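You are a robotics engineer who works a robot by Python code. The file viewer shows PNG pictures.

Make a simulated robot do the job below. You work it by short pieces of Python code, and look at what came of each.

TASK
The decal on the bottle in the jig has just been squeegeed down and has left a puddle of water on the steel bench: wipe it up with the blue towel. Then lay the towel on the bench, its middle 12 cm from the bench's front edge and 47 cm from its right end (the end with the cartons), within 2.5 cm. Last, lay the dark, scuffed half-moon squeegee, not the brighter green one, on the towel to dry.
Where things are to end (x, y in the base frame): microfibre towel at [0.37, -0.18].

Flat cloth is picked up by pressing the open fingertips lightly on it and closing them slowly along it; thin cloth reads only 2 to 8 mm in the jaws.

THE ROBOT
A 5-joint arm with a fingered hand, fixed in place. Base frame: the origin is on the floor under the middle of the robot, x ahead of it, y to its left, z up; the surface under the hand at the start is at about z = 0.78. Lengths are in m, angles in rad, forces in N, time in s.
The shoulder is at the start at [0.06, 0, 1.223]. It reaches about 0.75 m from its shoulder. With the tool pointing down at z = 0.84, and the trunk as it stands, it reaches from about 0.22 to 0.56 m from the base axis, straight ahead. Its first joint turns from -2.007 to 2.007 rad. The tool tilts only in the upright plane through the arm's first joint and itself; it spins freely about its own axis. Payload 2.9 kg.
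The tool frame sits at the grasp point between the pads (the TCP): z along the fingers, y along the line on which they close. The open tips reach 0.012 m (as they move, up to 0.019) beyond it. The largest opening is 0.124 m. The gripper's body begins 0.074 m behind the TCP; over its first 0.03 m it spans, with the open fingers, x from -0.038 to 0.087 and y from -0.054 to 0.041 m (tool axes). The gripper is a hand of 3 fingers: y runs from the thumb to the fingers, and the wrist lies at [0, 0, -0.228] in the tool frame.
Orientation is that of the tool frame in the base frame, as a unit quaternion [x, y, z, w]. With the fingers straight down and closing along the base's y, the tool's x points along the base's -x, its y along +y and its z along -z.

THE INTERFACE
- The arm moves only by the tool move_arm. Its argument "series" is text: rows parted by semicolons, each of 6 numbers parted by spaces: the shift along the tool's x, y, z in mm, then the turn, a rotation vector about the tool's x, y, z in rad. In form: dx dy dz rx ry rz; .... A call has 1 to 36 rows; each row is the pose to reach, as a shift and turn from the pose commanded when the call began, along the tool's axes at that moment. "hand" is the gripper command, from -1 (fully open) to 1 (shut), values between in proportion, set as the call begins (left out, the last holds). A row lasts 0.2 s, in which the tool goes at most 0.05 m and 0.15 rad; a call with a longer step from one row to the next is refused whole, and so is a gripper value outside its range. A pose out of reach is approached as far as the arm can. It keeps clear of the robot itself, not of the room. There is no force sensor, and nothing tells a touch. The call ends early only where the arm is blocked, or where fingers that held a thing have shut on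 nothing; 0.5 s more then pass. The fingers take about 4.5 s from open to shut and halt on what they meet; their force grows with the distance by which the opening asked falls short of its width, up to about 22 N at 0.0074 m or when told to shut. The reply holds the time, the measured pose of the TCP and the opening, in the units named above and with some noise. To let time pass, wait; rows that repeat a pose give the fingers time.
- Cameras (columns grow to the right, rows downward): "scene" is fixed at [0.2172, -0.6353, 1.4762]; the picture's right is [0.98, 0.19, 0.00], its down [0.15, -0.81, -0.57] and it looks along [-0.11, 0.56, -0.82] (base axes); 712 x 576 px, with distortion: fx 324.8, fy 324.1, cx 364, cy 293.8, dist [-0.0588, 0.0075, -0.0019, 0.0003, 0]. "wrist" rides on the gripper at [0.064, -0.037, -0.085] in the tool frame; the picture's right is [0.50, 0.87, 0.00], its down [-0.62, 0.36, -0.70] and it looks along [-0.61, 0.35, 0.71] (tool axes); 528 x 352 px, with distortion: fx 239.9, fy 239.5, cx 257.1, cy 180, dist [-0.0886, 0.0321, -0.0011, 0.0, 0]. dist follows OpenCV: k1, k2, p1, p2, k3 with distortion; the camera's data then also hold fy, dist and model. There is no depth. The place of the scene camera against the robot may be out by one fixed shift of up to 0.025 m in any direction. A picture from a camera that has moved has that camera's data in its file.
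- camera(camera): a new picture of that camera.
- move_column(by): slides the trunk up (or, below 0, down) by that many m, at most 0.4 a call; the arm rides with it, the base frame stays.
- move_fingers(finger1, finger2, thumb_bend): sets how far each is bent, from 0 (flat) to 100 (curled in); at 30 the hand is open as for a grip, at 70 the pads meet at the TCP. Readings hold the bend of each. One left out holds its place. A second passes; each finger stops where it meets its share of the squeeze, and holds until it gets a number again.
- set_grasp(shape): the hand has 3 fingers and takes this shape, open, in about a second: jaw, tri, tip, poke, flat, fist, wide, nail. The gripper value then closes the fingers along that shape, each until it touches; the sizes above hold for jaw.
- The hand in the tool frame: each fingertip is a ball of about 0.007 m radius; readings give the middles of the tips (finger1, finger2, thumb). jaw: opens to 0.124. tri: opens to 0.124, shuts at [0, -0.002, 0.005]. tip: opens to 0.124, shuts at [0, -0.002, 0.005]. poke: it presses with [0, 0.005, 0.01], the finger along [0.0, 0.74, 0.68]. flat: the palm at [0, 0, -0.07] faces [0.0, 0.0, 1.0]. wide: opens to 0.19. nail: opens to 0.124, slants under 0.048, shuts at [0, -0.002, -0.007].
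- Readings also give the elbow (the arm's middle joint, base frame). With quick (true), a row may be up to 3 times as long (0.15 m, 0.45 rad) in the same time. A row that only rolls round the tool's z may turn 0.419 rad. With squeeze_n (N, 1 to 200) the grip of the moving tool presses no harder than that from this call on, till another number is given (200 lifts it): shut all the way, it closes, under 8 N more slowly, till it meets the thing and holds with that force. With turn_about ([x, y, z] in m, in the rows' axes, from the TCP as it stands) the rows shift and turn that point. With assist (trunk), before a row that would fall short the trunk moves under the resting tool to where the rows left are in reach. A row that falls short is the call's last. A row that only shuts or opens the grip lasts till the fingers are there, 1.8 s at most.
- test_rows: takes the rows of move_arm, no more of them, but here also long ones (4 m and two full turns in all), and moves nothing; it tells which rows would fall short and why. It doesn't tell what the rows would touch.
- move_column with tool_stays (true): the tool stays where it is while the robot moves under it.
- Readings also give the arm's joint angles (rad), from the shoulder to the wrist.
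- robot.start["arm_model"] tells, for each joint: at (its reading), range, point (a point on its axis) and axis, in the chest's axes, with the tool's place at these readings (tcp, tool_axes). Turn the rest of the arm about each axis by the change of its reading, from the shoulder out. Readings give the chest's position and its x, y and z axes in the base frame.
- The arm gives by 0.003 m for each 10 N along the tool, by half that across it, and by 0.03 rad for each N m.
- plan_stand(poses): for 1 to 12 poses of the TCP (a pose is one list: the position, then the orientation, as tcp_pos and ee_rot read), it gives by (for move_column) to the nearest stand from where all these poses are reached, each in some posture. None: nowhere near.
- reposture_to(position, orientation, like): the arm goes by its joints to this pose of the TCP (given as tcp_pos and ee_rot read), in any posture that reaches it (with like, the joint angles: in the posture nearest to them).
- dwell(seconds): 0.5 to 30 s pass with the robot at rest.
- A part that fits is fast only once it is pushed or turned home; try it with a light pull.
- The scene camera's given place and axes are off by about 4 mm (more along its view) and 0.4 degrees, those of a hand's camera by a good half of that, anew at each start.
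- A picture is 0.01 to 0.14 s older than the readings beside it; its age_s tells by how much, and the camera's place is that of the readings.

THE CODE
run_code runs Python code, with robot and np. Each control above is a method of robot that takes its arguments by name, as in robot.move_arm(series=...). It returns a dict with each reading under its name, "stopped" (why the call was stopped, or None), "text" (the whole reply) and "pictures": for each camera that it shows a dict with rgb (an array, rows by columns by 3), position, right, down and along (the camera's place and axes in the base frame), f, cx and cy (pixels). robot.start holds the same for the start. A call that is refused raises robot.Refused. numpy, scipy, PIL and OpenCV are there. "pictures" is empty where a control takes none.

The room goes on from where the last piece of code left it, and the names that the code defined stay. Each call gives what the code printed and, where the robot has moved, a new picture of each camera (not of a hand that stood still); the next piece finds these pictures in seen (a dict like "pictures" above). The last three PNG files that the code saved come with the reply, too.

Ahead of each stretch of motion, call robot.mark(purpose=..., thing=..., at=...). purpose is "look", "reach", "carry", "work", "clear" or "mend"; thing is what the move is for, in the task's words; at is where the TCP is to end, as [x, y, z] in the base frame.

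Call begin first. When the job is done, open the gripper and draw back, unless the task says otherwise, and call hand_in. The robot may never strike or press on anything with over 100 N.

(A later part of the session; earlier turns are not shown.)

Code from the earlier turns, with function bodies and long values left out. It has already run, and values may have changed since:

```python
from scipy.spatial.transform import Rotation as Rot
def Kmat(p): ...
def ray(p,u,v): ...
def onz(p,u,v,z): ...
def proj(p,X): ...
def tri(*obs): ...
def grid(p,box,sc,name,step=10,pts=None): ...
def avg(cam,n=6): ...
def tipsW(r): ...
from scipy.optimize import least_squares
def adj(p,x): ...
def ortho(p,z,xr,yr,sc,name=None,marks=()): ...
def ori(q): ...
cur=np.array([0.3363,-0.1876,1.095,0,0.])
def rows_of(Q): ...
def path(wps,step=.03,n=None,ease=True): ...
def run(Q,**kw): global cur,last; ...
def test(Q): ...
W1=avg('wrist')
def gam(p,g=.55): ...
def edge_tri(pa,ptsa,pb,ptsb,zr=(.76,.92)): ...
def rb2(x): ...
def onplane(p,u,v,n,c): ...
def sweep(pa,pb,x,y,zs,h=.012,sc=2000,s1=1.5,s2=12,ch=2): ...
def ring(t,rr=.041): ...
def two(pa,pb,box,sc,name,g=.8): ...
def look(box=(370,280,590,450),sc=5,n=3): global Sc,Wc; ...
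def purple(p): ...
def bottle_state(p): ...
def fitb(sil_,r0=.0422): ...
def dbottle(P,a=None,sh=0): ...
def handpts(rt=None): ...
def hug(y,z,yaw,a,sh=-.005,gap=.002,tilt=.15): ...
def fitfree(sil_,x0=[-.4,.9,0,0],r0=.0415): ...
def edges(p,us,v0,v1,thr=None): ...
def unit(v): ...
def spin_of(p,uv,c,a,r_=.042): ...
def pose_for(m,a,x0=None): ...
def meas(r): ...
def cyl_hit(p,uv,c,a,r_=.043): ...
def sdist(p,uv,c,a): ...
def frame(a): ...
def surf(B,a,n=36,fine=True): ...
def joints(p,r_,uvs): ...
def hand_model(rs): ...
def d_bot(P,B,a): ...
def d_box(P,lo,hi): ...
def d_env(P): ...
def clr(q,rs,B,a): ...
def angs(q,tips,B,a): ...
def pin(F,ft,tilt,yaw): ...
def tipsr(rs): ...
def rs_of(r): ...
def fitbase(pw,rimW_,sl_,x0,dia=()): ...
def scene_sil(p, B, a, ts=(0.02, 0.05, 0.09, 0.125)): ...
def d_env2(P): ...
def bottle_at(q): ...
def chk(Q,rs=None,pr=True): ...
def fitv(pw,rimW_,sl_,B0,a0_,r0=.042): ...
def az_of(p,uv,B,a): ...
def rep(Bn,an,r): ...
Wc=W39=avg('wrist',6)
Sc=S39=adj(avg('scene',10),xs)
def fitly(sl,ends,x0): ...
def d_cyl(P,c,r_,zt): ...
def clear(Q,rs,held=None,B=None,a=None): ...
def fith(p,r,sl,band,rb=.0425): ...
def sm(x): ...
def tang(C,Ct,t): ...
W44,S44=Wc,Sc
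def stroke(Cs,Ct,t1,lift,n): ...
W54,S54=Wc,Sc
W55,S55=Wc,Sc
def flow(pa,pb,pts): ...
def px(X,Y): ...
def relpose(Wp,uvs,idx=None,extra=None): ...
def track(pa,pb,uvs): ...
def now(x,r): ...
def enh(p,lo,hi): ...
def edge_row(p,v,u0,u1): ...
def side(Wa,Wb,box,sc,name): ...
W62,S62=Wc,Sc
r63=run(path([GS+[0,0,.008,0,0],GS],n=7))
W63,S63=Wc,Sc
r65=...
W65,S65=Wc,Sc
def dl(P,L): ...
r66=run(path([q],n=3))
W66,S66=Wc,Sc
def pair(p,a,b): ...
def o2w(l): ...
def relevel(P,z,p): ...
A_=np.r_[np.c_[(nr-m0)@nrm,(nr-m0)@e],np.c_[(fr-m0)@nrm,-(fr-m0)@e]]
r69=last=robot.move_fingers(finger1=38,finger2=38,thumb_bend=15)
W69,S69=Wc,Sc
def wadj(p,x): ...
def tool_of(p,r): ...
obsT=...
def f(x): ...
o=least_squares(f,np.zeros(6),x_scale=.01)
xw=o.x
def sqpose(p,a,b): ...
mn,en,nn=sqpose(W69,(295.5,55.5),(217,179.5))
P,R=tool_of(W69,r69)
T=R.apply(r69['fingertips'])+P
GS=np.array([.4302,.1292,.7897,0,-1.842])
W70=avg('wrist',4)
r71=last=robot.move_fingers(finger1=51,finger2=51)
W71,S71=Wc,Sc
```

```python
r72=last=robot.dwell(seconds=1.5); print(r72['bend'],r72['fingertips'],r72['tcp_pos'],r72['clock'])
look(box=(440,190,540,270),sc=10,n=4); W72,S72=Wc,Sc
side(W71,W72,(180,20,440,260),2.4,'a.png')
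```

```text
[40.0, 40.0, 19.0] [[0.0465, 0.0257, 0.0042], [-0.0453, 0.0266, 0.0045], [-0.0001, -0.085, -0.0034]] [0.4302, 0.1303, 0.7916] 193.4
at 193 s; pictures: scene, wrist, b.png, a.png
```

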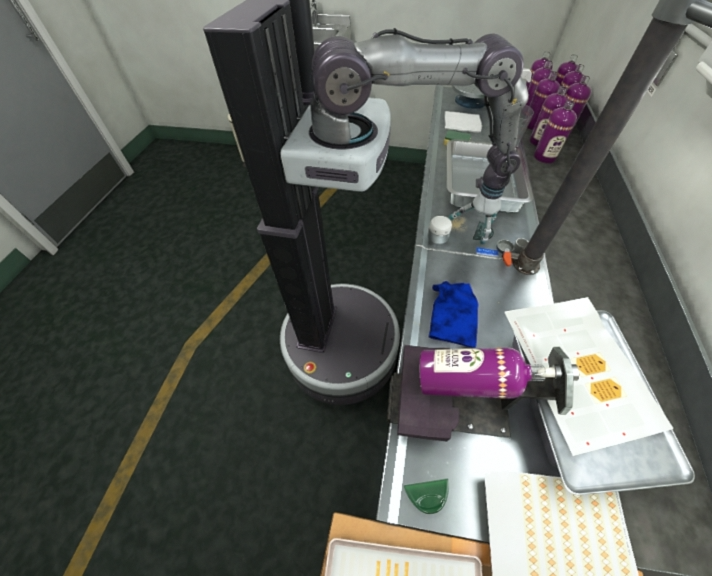

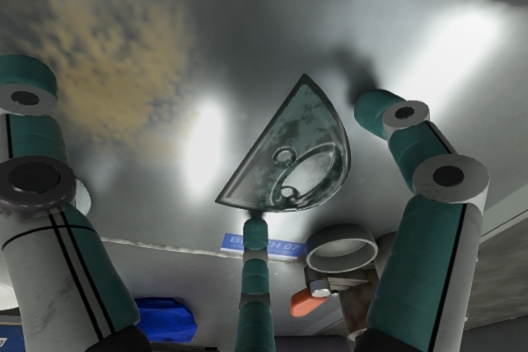

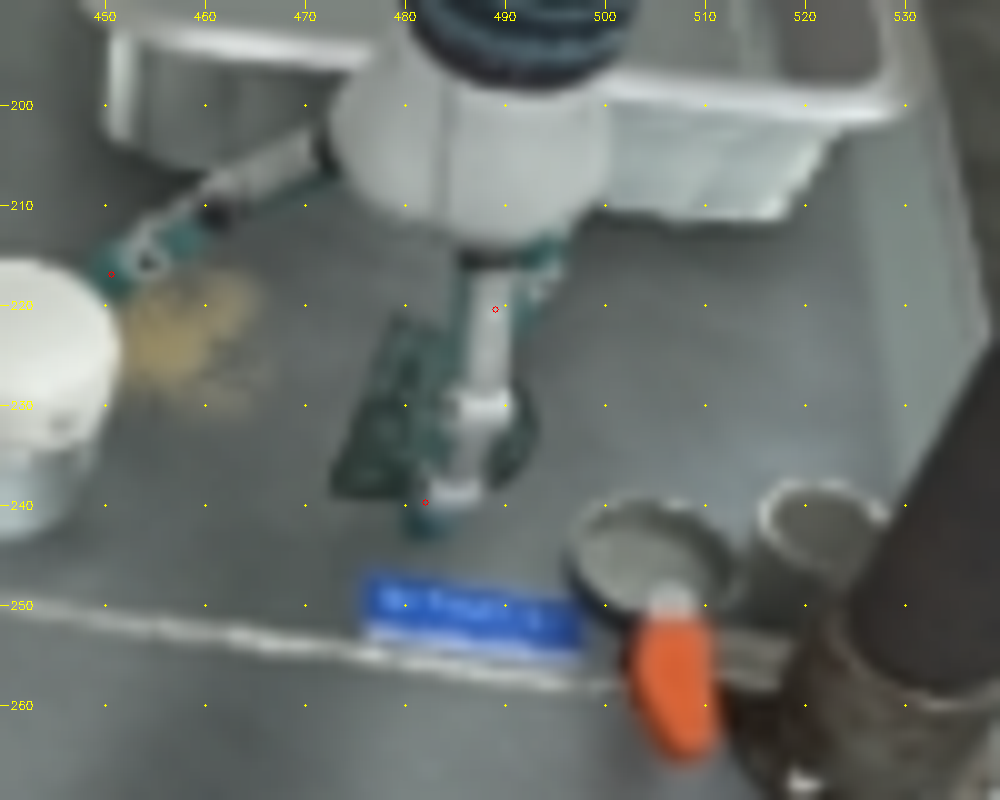

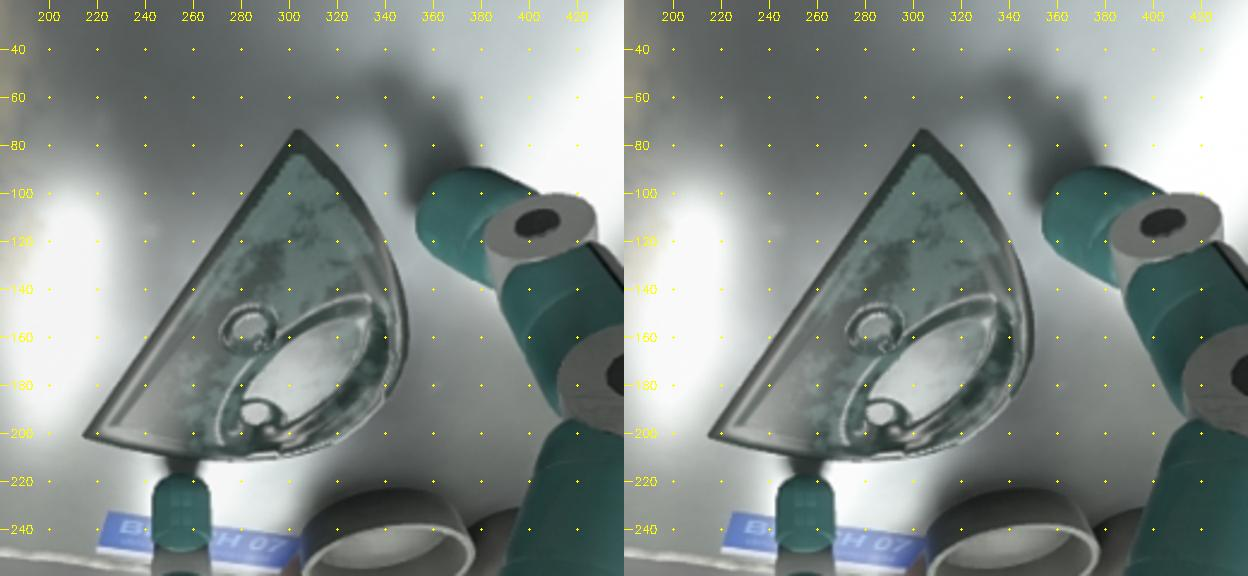

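```python
q=cur+np.array([0,0,.0008,0,0])
robot.mark(purpose='mend',thing='dark half-moon squeegee',at=list(q[:3]))
r73=run(np.array([q,q]),squeeze_n=18)
if min(r73['bend'][:2])<42:
    r73=last=robot.move_fingers(finger1=50,finger2=50); print(r73['bend'],r73['fingertips'],r73['tcp_pos'],r73['clock'])
look(box=(440,190,540,270),sc=10,n=4); W73,S73=Wc,Sc
side(W72,W73,(180,20,440,260),2.4,'a.png')
```

```text
stopped None t 194.2 cmd [ 0.4302  0.1292  0.7905  0.     -1.842 ] tcp [0.4301, 0.1299, 0.7917] err [-0.0001  0.0007  0.0012] rot err [ 0.0008 -0.0044 -0.001 ] open 0.1032 bend [41.0, 41.0, 31.0] 
 tips [[0.0438, 0.0263, 0.0046], [-0.0453, 0.0266, 0.0048], [-0.0002, -0.0834, -0.0029]] j [-0.335, 1.44, 0.0, 1.419, 0.0, 0.279, 0.607]
[45.0, 44.0, 31.0] [[0.0391, 0.0223, 0.0059], [-0.0404, 0.0234, 0.0056], [0.0003, -0.084, -0.0044]] [0.4307, 0.131, 0.7932] 195.2
at 195 s; pictures: scene, wrist, b.png, a.png
```

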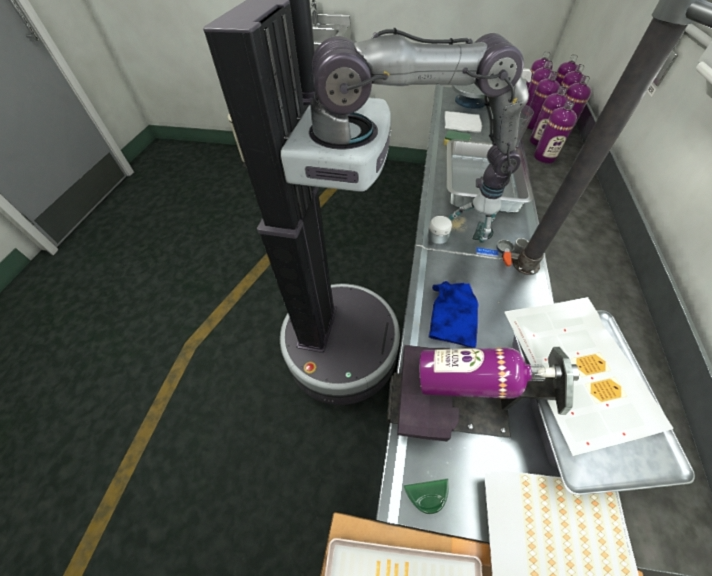

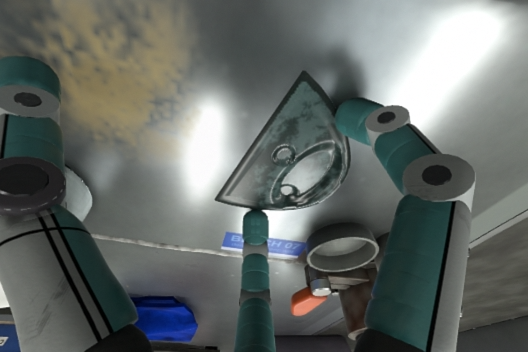

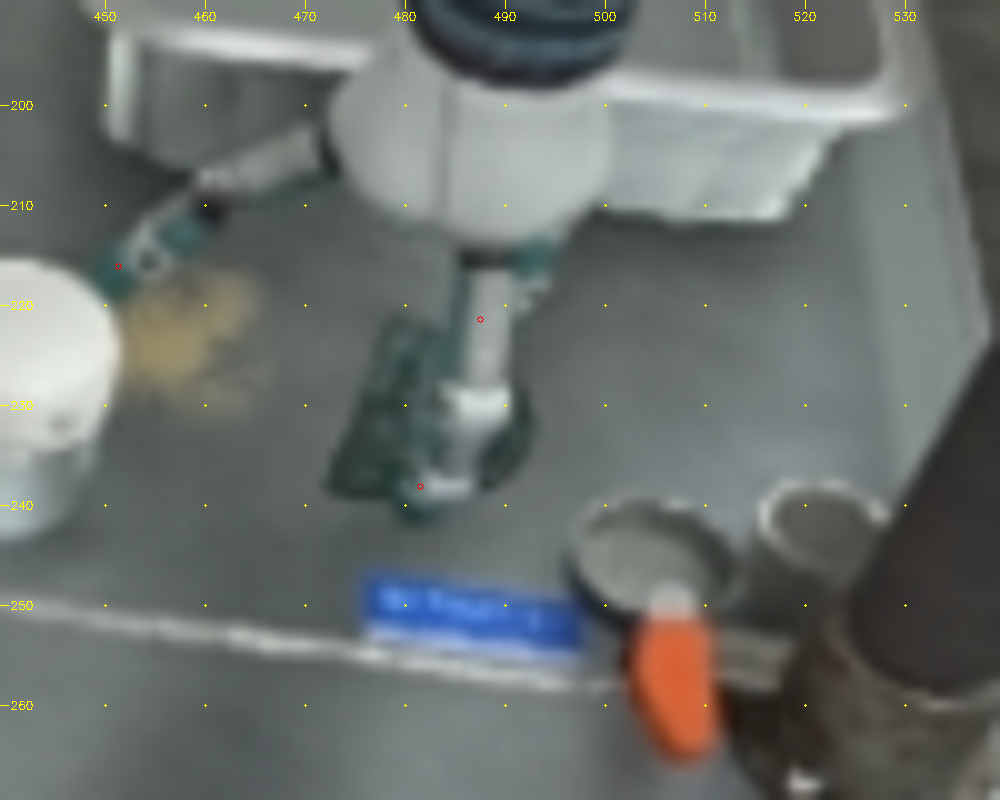

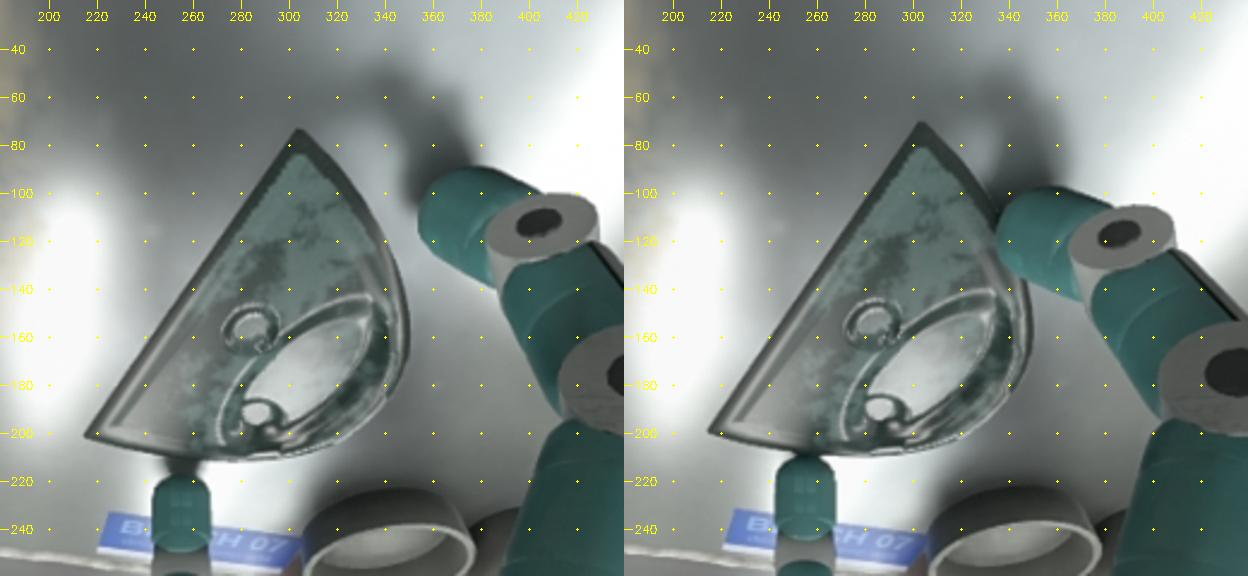

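```python
Q=np.array([cur+[0,0,dz,0,0] for dz in(.001,.0025,.005,.009,.014,.019)])
robot.mark(purpose='carry',thing='dark half-moon squeegee',at=[.345,-.2,.805])
r74=run(Q)
look(box=(440,190,540,270),sc=10,n=4); W74,S74=Wc,Sc
side(W73,W74,(180,20,440,260),2.4,'a.png')
```

```text
stopped None t 196.7 cmd [ 0.4302  0.1292  0.8095  0.     -1.842 ] tcp [0.4302, 0.1292, 0.8107] err [0.     0.     0.0012] rot err [-0.0016 -0.0012 -0.0026] open 0.0965 bend [47.0, 47.0, 31.0] 
 tips [[0.0367, 0.0208, 0.0063], [-0.0356, 0.0207, 0.0066], [0.0003, -0.084, -0.0044]] j [-0.333, 1.381, 0.0, 1.47, 0.0, 0.291, 0.606]
at 197 s; pictures: scene, wrist, b.png, a.png
```

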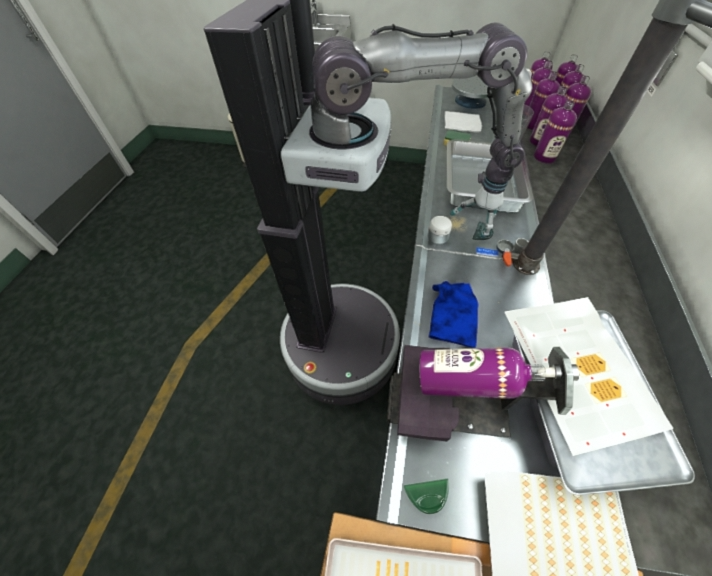

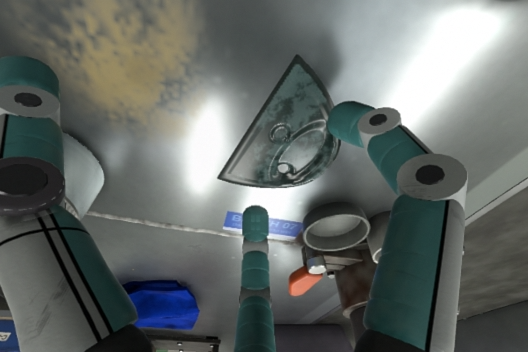

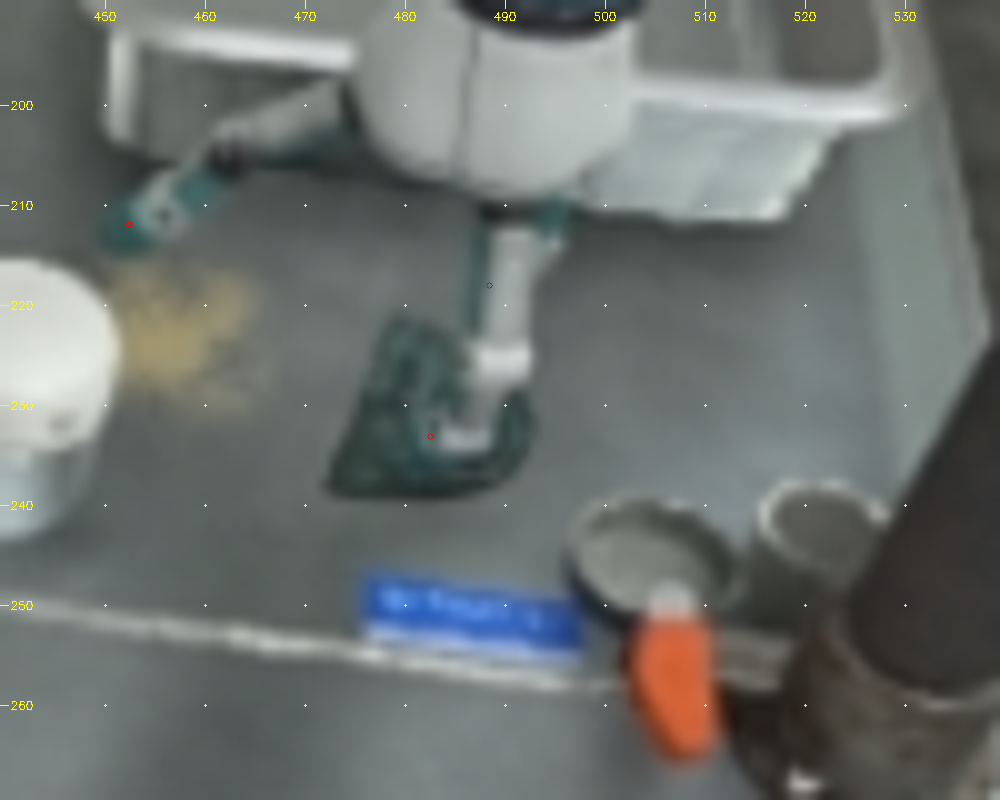

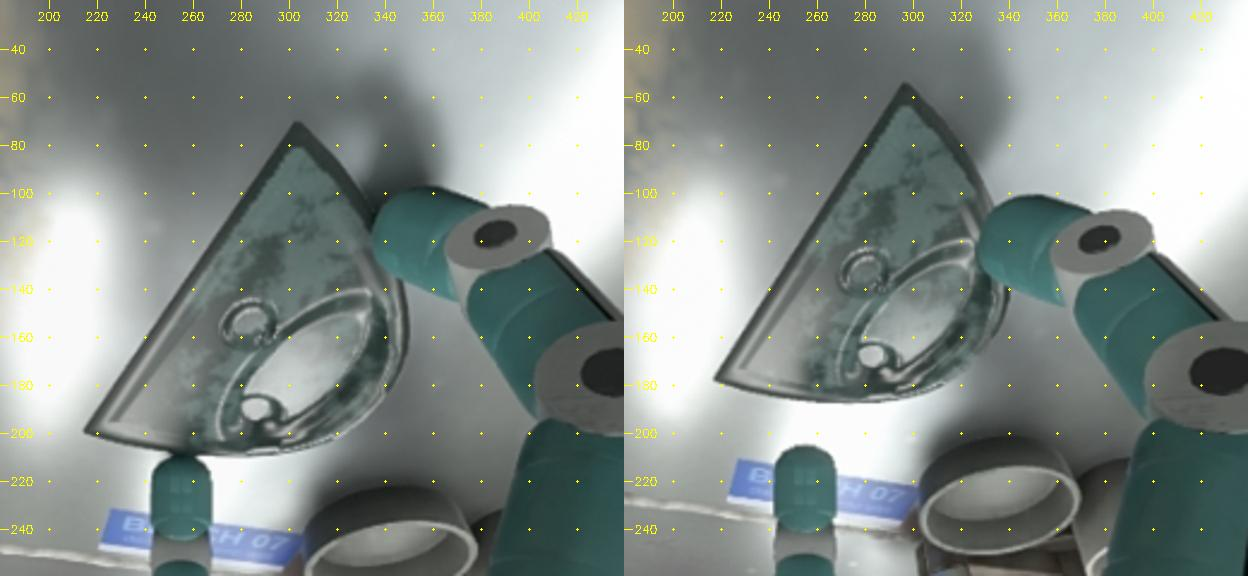

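```python
grid(gam(W39,.7),(150,20,300,250),4.5,'a.png',step=20)
grid(gam(W1,.8),(180,0,528,190),3.4,'b.png',step=20)
grid(gam(W55,.8),(440,0,528,180),6,'c.png',step=20)
print(W39['position'],W1['position'],W55['position'],W44['position'],W54['position'])
```

```text
[0.3845 0.0735 1.0236] [ 0.2501 -0.2993  0.9939] [ 0.269  -0.3939  0.9885] [0.4148 0.0593 0.909 ] [0.4084 0.0646 0.9055]
at 197 s; pictures: a.png, b.png, c.png
```

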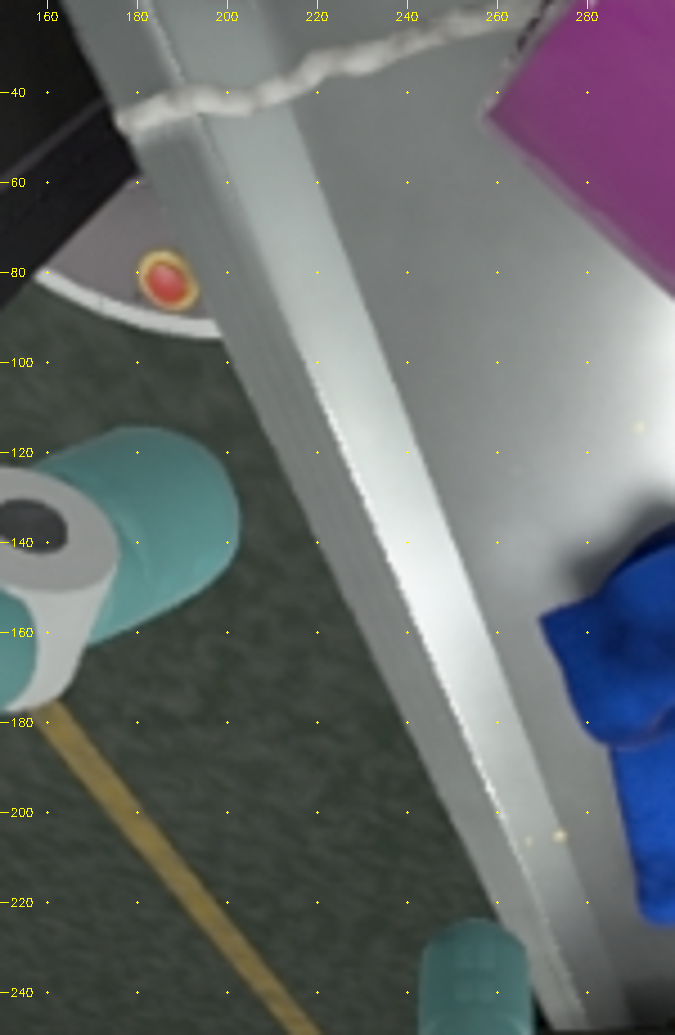

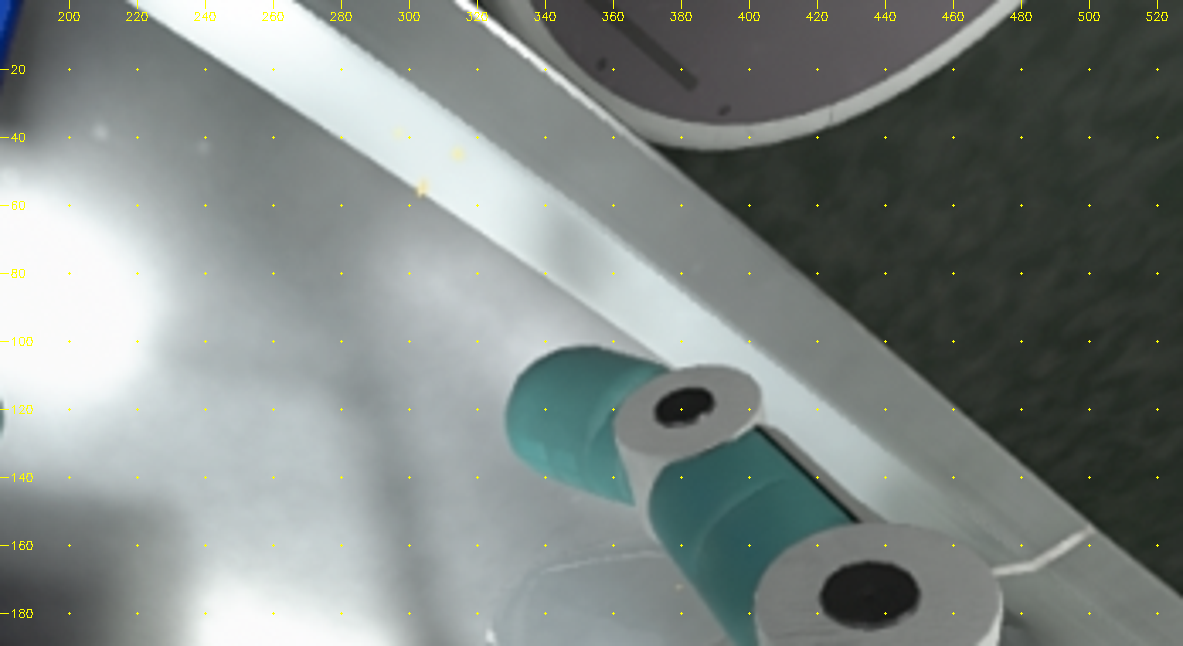

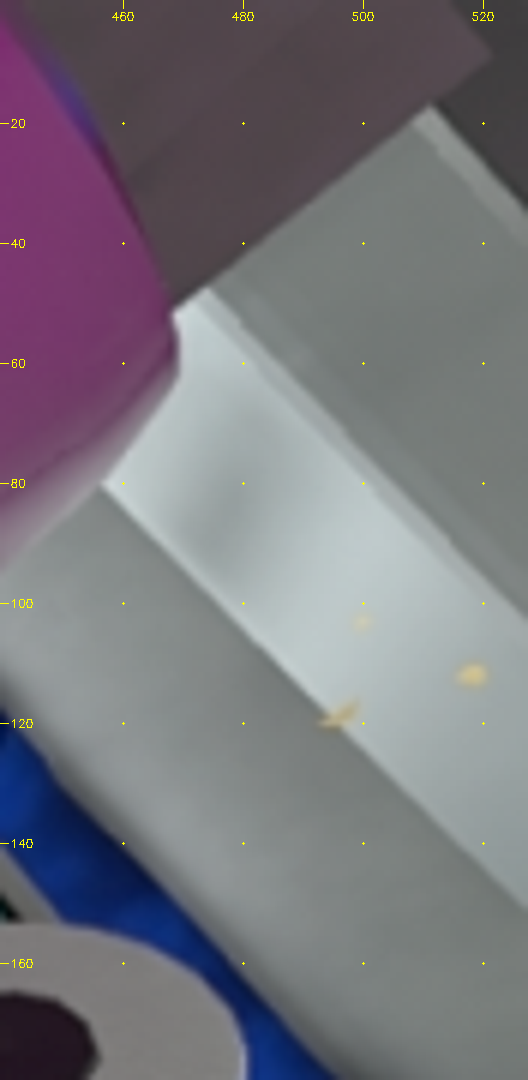

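```python
grid(gam(W44,.8),(0,0,130,200),5,'a.png',step=20); grid(gam(W54,.8),(0,0,130,200),5,'b.png',step=20)
def line_xz(obs):
    def f(x):
        out=[]
        for p_,u,v in obs:
            o_,d=ray(wadj(p_,xw),u,v); n=unit([d[2],0,-d[0]]); out.append((np.array([x[0],0,x[1]])-o_)@n)
        return out
    o=least_squares(f,[.27,.785]); print(o.x,(o.fun*1000).round(1)); return o.x
line_xz([(W39,219.5,60),(W39,236.5,100),(W39,258.5,156),(W1,242,20),(W1,304,55),(W1,360,94),(W55,457,80.5),(W55,497,119),(W44,47.5,5),(W44,50.5,60),(W54,57.5,5),(W54,58,80)])
line_xz([(W39,200,60),(W39,219,100),(W39,246.5,160),(W1,270,2),(W1,346,60),(W1,397,100),(W55,476,48),(W55,520,93),(W44,13,5),(W44,20,70),(W54,21.5,5),(W54,28,90)])
line_xz([(W39,181.5,60),(W39,201.5,100),(W39,230,160),(W1,318,2),(W1,392,60),(W1,440,100),(W55,512,17),(W55,527,34)])
```

```text
[0.2874 0.7791] [-1.1  0.9  2.4  2.  -1.2 -0.7 -0.3 -1.   0.1 -0.3 -0.2 -0.8]
[0.27   0.7831] [-1.6  0.3  2.9 -1.2  0.9  2.  -1.3 -1.5  1.3 -0.7  0.5 -1.6]
[0.2507 0.7848] [-0.6  0.4  0.3  0.7 -0.1 -0.5 -0.1 -0. ]
at 197 s; pictures: a.png, b.png
```

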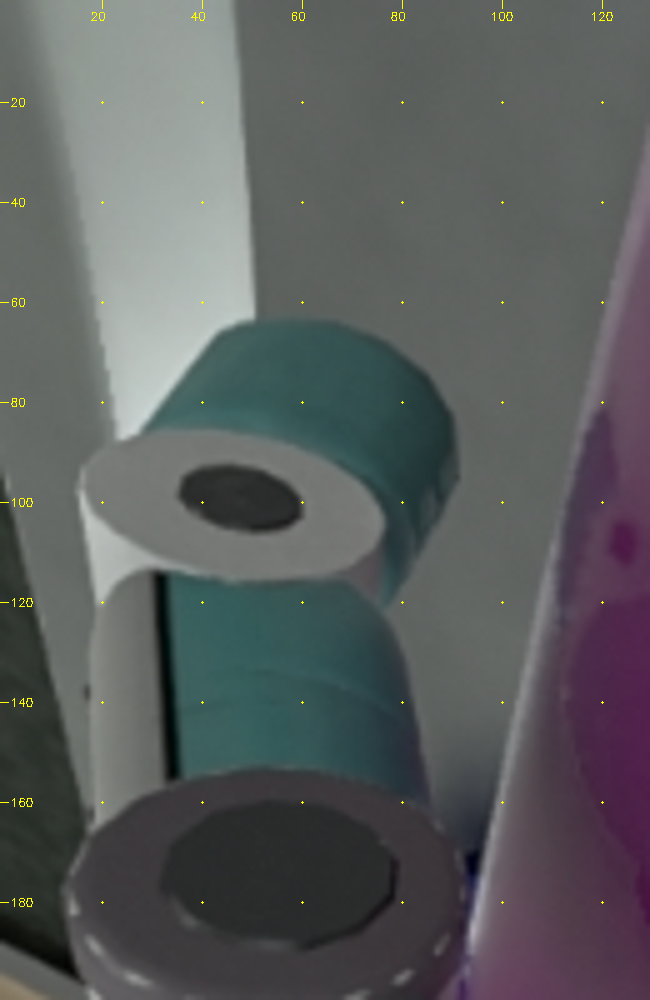

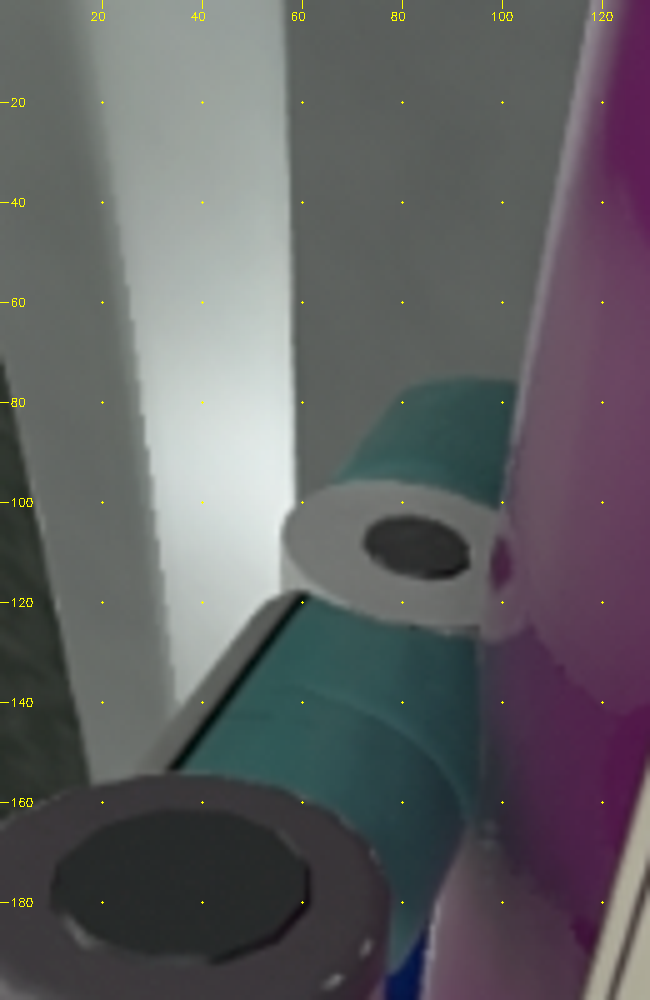

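```python
mn,en,nn=sqpose(W74,(296.5,53.5),(217,177.5))
ss=np.r_[A_[:,0],.0548]*.963; uu=np.r_[A_[:,1],0]*.963; k=np.argsort(-uu); OL=np.c_[uu[k],ss[k]]
OLf=np.concatenate([np.linspace(OL[i],OL[i+1],20) for i in range(len(OL)-1)])
for r_ in (.0335,.036):
    print(r_,[(sc,round(1000*np.linalg.norm(OLf-[r_*.866,sc+r_*.5],axis=1).min(),1)) for sc in(.022,.024,.026,.028,.030,.032)])
ST=np.r_[(mn+.031*nn)[:2],.7928,0,np.arctan2(en[1],en[0])-np.pi]; print(ST)
zz=ST[2]; PW=[[.437,.117,zz,0,-1.62],[.413,.085,zz,0,-1.15],[.393,.03,zz,0,-.9],[.357,-.014,zz,0,-1.15],[.322,-.028,zz,0,-1.54],[.268,-.028,zz,0,-1.571]]
c_=cur; cur=ST; Q=path(PW,n=30); cur=c_
res=clear(Q,[.0335,.0335,.045])
test(np.r_[path([ST],n=3),Q])
```

```text
mid [0.4259 0.1306 0.7805] L 0.08440299751910306 dir 74.61120242797205
0.0335 [(0.022, np.float64(2.4)), (0.024, np.float64(3.6)), (0.026, np.float64(5.0)), (0.028, np.float64(6.4)), (0.03, np.float64(7.5)), (0.032, np.float64(8.8))]
0.036 [(0.022, np.float64(4.9)), (0.024, np.float64(6.0)), (0.026, np.float64(7.4)), (0.028, np.float64(8.8)), (0.03, np.float64(10.0)), (0.032, np.float64(11.2))]
[ 0.4558  0.1224  0.7928  0.     -1.8394]
{('cam', 'tub'): np.float64(15.8), ('f1', 'jar'): np.float64(19.9), ('f1', 'bench'): np.float64(1.4), ('f1', 'sq'): np.float64(-4.6), ('f2', 'lid'): np.float64(18.6), ('f2', 'bench'): np.float64(1.4), ('f2', 'sq'): np.float64(-4.6), ('th', 'jar'): np.float64(8.6), ('th', 'bench'): np.float64(1.3), ('th', 'sq'): np.float64(13.7)}
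every row is in reach
fingertips at the last pose, as now bent (base frame): [[0.289, 0.009, 0.788], [0.289, -0.063, 0.788], [0.184, -0.027, 0.798]]
at 197 s; pictures: scene, wrist
```

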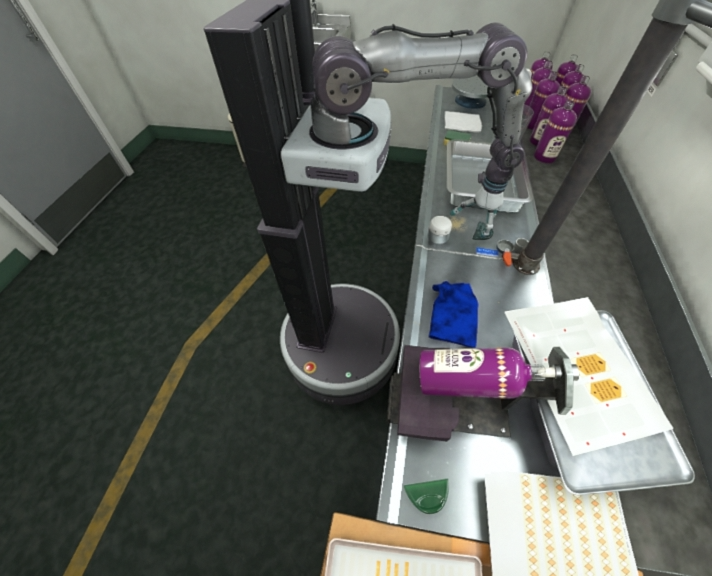

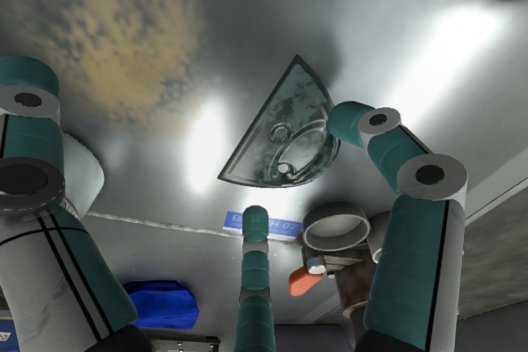

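```python
ST=np.r_[(mn+.034*nn)[:2],.7925,0,np.arctan2(en[1],en[0])-np.pi]
robot.mark(purpose='mend',thing='dark half-moon squeegee',at=list(ST[:3]))
r75=last=robot.move_fingers(finger1=53,finger2=53,thumb_bend=47); print(r75['bend'],r75['fingertips'])
r75=run(path([ST+[-.002,0,.012,0,0],ST],n=7))
look(box=(440,190,540,270),sc=10,n=4); W75,S75=Wc,Sc
print(W75['position'][2]-.085)
grid(gam(W75,.8),(120,20,400,260),4,'a.png',step=20)
```

```text
[53.0, 53.0, 46.0] [[0.0292, 0.0174, 0.0046], [-0.0286, 0.0172, 0.005], [0.0009, -0.0444, 0.0052]]
stopped None t 199.7 cmd [ 0.4587  0.1216  0.7925  0.     -1.8394] tcp [0.4584, 0.122, 0.7941] err [-0.0003  0.0004  0.0016] rot err [-0.0016 -0.0012 -0.0052] open 0.0508 bend [53.0, 53.0, 47.0] 
 tips [[0.0292, 0.0174, 0.0046], [-0.0286, 0.0172, 0.005], [-0.0007, -0.0421, 0.0055]] j [-0.295, 1.478, 0.0, 1.255, 0.0, 0.41, 0.567]
0.7925
at 200 s; pictures: scene, wrist, b.png, a.png
```

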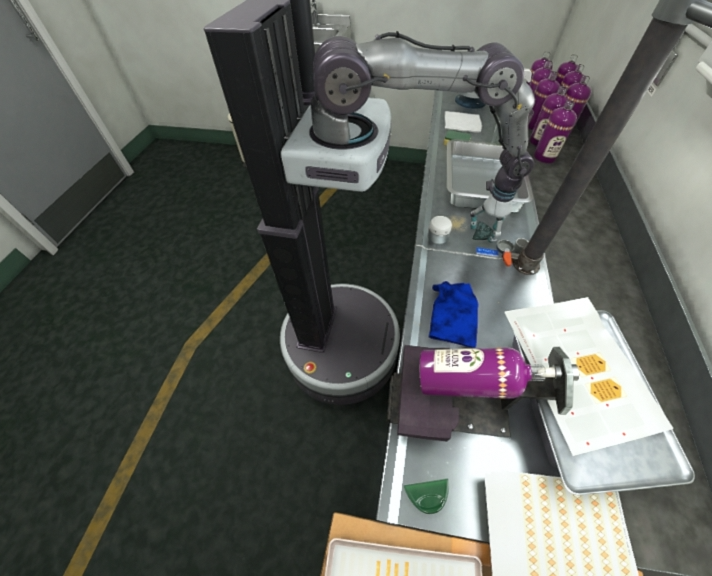

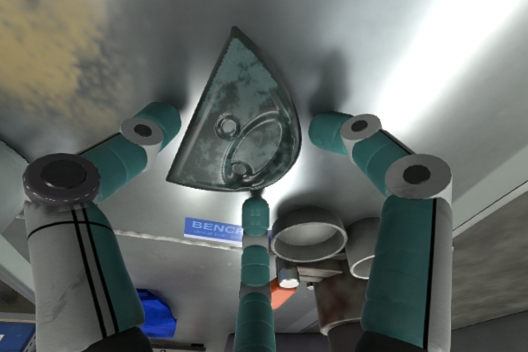

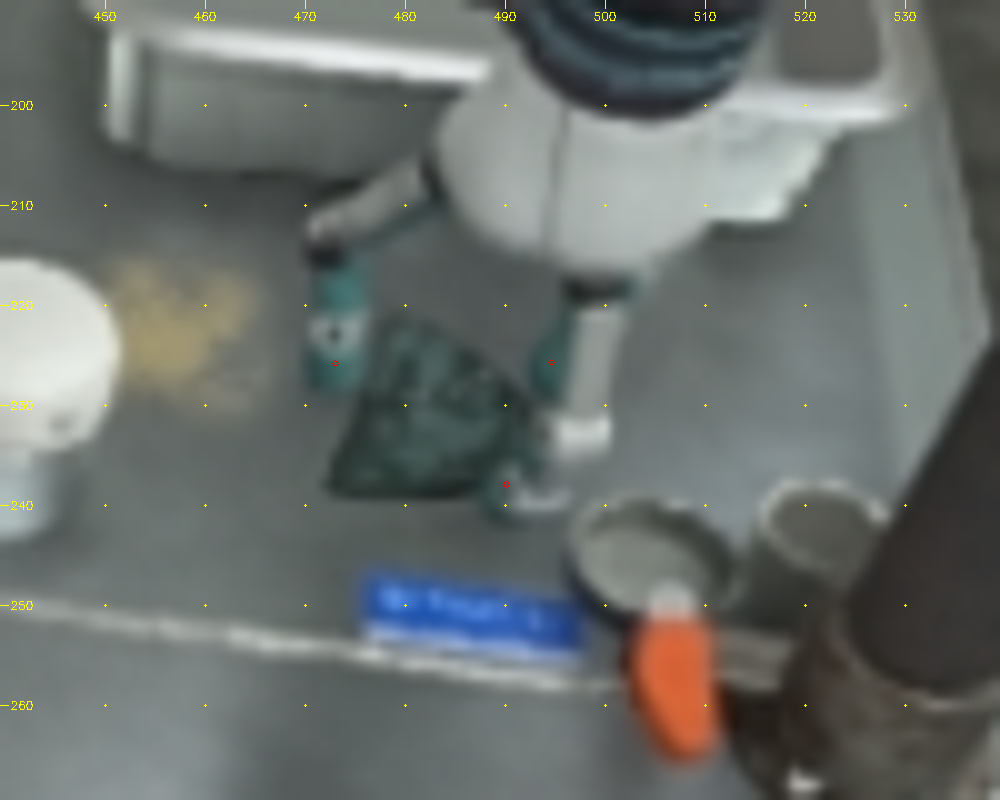

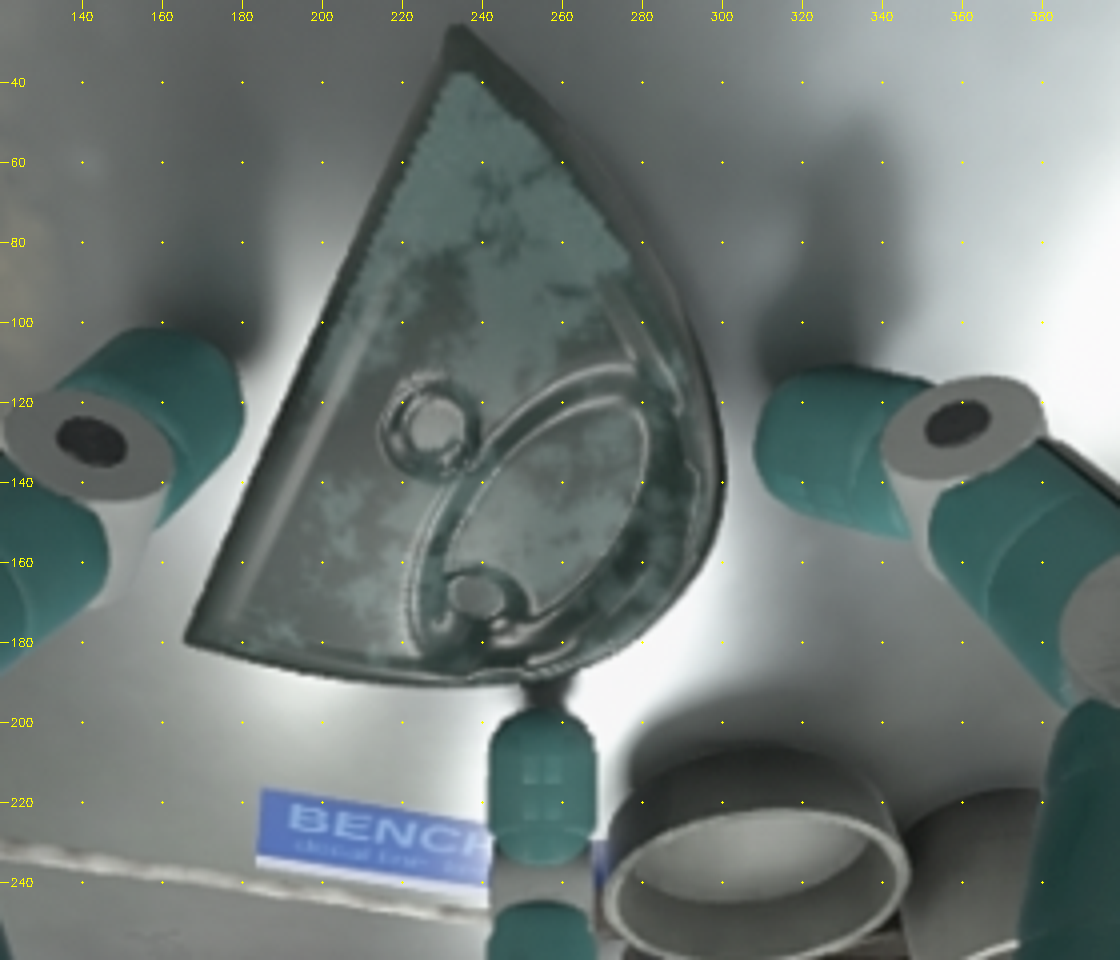

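```python
zz=.792; PW=[[.441,.116,zz,0,-1.62],[.421,.087,zz,0,-1.15],[.405,.04,zz,0,-.9]]
Q=path(PW,n=16); res=clear(Q,rs_of(r75))
robot.mark(purpose='mend',thing='dark half-moon squeegee',at=[.268,-.028,zz])
r76=run(Q)
look(box=(400,190,540,300),sc=7,n=4); W76,S76=Wc,Sc
```

```text
{('cam', 'tub'): np.float64(15.0), ('f1', 'bench'): np.float64(0.6), ('f1', 'sq'): np.float64(-5.4), ('f2', 'lid'): np.float64(15.6), ('f2', 'bench'): np.float64(0.6), ('f2', 'sq'): np.float64(-5.2), ('th', 'jar'): np.float64(16.0), ('th', 'bench'): np.float64(0.5), ('th', 'sq'): np.float64(8.1)}
stopped None t 203.4 cmd [ 0.405  0.04   0.792  0.    -0.9  ] tcp [0.4033, 0.0393, 0.7931] err [-0.0017 -0.0007  0.0011] rot err [-0.0027 -0.0009  0.0022] open 0.0504 bend [54.0, 54.0, 47.0] 
 tips [[0.0286, 0.0162, 0.0034], [-0.0278, 0.0155, 0.0036], [-0.0007, -0.0421, 0.0055]] j [-0.113, 1.388, 0.0, 1.677, 0.0, 0.075, -0.559]
at 203 s; pictures: scene, wrist, a.png, b.png
```

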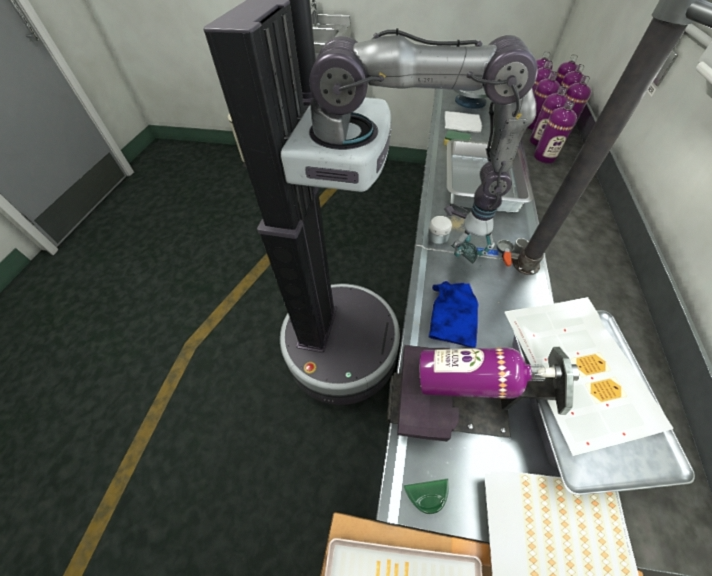

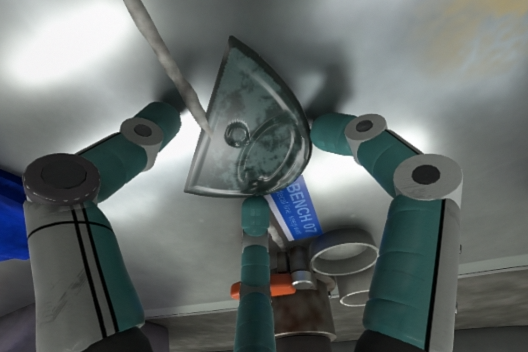

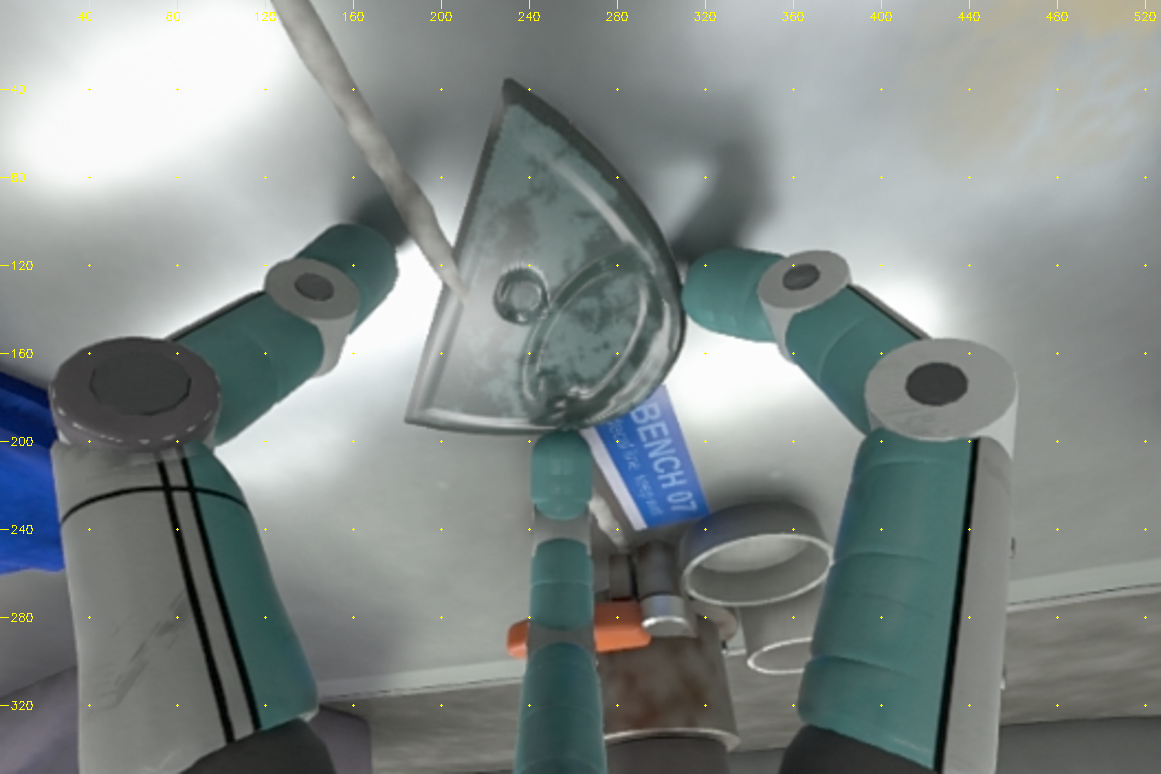

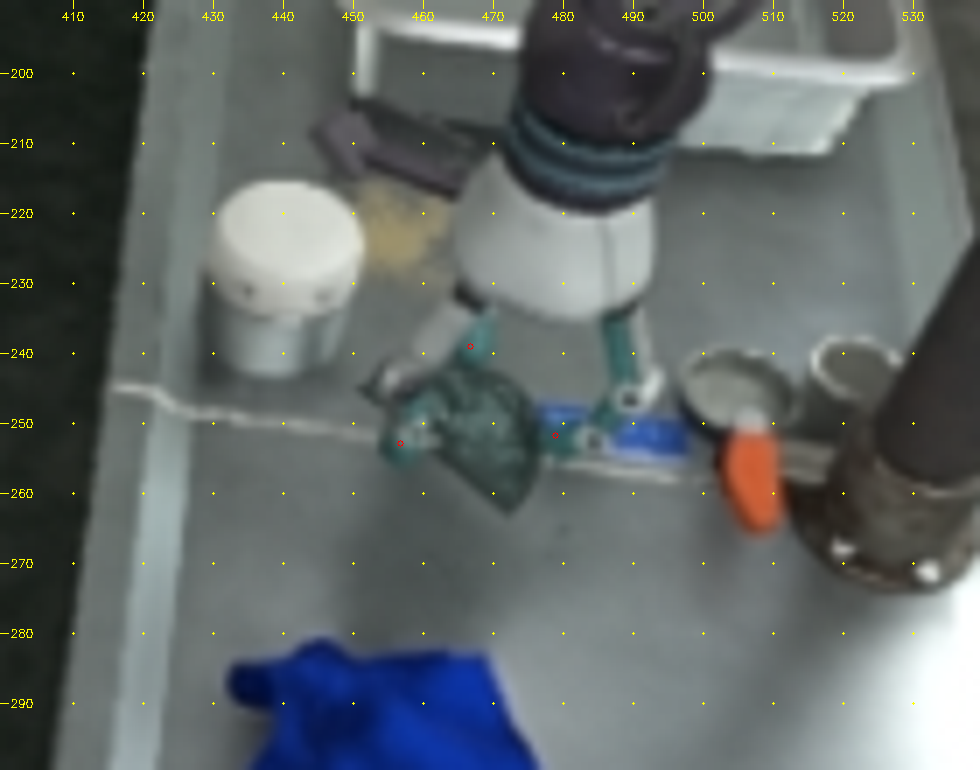

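```python
m_,e_,n_=sqpose(W76,(230,35),(183.5,191.5)); rel=np.arctan2(e_[1],e_[0])-np.pi-cur[4]; P,R=tool_of(W76,r76); print(np.degrees(rel),R.inv().apply(m_-P))
FT=np.array([0,.016,.004])
def push(x,y,t,yaw,h=.0007): return pin(np.array([x,y,.7793+.007+h]),FT,t,yaw)
PW=[push(.395,.008,0,-1.1),push(.362,-.021,-.06,-1.55),push(.338,-.028,-.14,-1.64),push(.312,-.028,-.17,-1.64)]
Q=path(PW,n=17); res=clear(Q,rs_of(r76))
lip=lambda x:np.interp(x,[.243,.2507,.27,.2874],[.775,.7855,.7855,.7793])
for q in Q:
    t=ori(q).apply(r76['fingertips'])+q[:3]; print(q,(t[:,2]-.007-lip(t[:,0])).round(4),t[2,0].round(3))
```

```text
mid [0.3844 0.0217 0.7805] L 0.08470626581325796 dir 136.19689260778136
7.7630941695554485 [-0.0026 -0.0269  0.0116]
{('f1', 'bench'): np.float64(-0.3), ('f2', 'bench'): np.float64(-0.4), ('th', 'bench'): np.float64(-0.5)}
[ 0.4011  0.033   0.7918  0.     -0.9288] [ 0.0021  0.0019 -0.    ] 0.368
[ 0.3964  0.0244  0.7915  0.     -0.9646] [ 0.0018  0.0016 -0.0003] 0.362
[ 0.391   0.015   0.7913  0.     -1.0072] [ 0.0016  0.0014 -0.0005] 0.356
[ 0.3853  0.0061  0.7911  0.     -1.0559] [ 0.0014  0.0012 -0.0007] 0.349
[ 0.3798 -0.0001  0.791  -0.     -1.1099] [ 0.0013  0.0011 -0.0008] 0.342
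[ 0.3749 -0.0044  0.791  -0.0015 -1.1694] [ 0.0013  0.0011 -0.0007] 0.336
[ 0.3707 -0.008   0.7911 -0.0052 -1.2335] [ 0.0014  0.0011 -0.0005] 0.331
[ 0.3668 -0.011   0.7912 -0.0115 -1.3   ] [ 0.0014  0.001  -0.0002] 0.326
[ 0.3629 -0.0136  0.7913 -0.0201 -1.3663] [0.0014 0.001  0.0003] 0.322
[ 0.3587 -0.016   0.7915 -0.0309 -1.4298] [0.0015 0.001  0.001 ] 0.317
[ 0.3536 -0.0183  0.7917 -0.0434 -1.4883] [0.0015 0.0009 0.0017] 0.312
[ 0.3477 -0.0208  0.7919 -0.057  -1.5399] [0.0015 0.001  0.0025] 0.305
[ 0.3399 -0.0238  0.7923 -0.0824 -1.59  ] [0.0014 0.001  0.004 ] 0.298
[ 0.3299 -0.0264  0.7929 -0.1212 -1.6309] [0.0014 0.001  0.0062] 0.287
[ 0.3193 -0.027   0.7933 -0.146  -1.64  ] [0.0014 0.001  0.0039] 0.277
[ 0.3077 -0.027   0.7935 -0.1607 -1.64  ] [0.0015 0.001  0.0023] 0.265
[ 0.2969 -0.027   0.7936 -0.17   -1.64  ] [0.0015 0.001  0.0028] 0.255
at 203 s; pictures: none, as the robot has not moved
```

```python
Q[:,2]+=.0004
robot.mark(purpose='mend',thing='dark half-moon squeegee',at=[.268,-.028,.792])
r77=run(Q)
look(box=(395,215,495,310),sc=9,n=4); W77,S77=Wc,Sc
```

```text
stopped None t 207.4 cmd [ 0.2969 -0.027   0.794  -0.17   -1.64  ] tcp [0.2971, -0.028, 0.7991] err [ 0.0002 -0.001   0.0051] rot err [-0.001  -0.0066  0.0025] open 0.0524 bend [52.0, 53.0, 47.0] 
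 tips [[0.0301, 0.0185, 0.0045], [-0.0292, 0.0168, 0.0048], [-0.0007, -0.0421, 0.0055]] j [0.117, 1.367, 0.0, 2.005, 0.0, -0.066, -0.051]
at 208 s; pictures: scene, wrist, a.png, b.png
```

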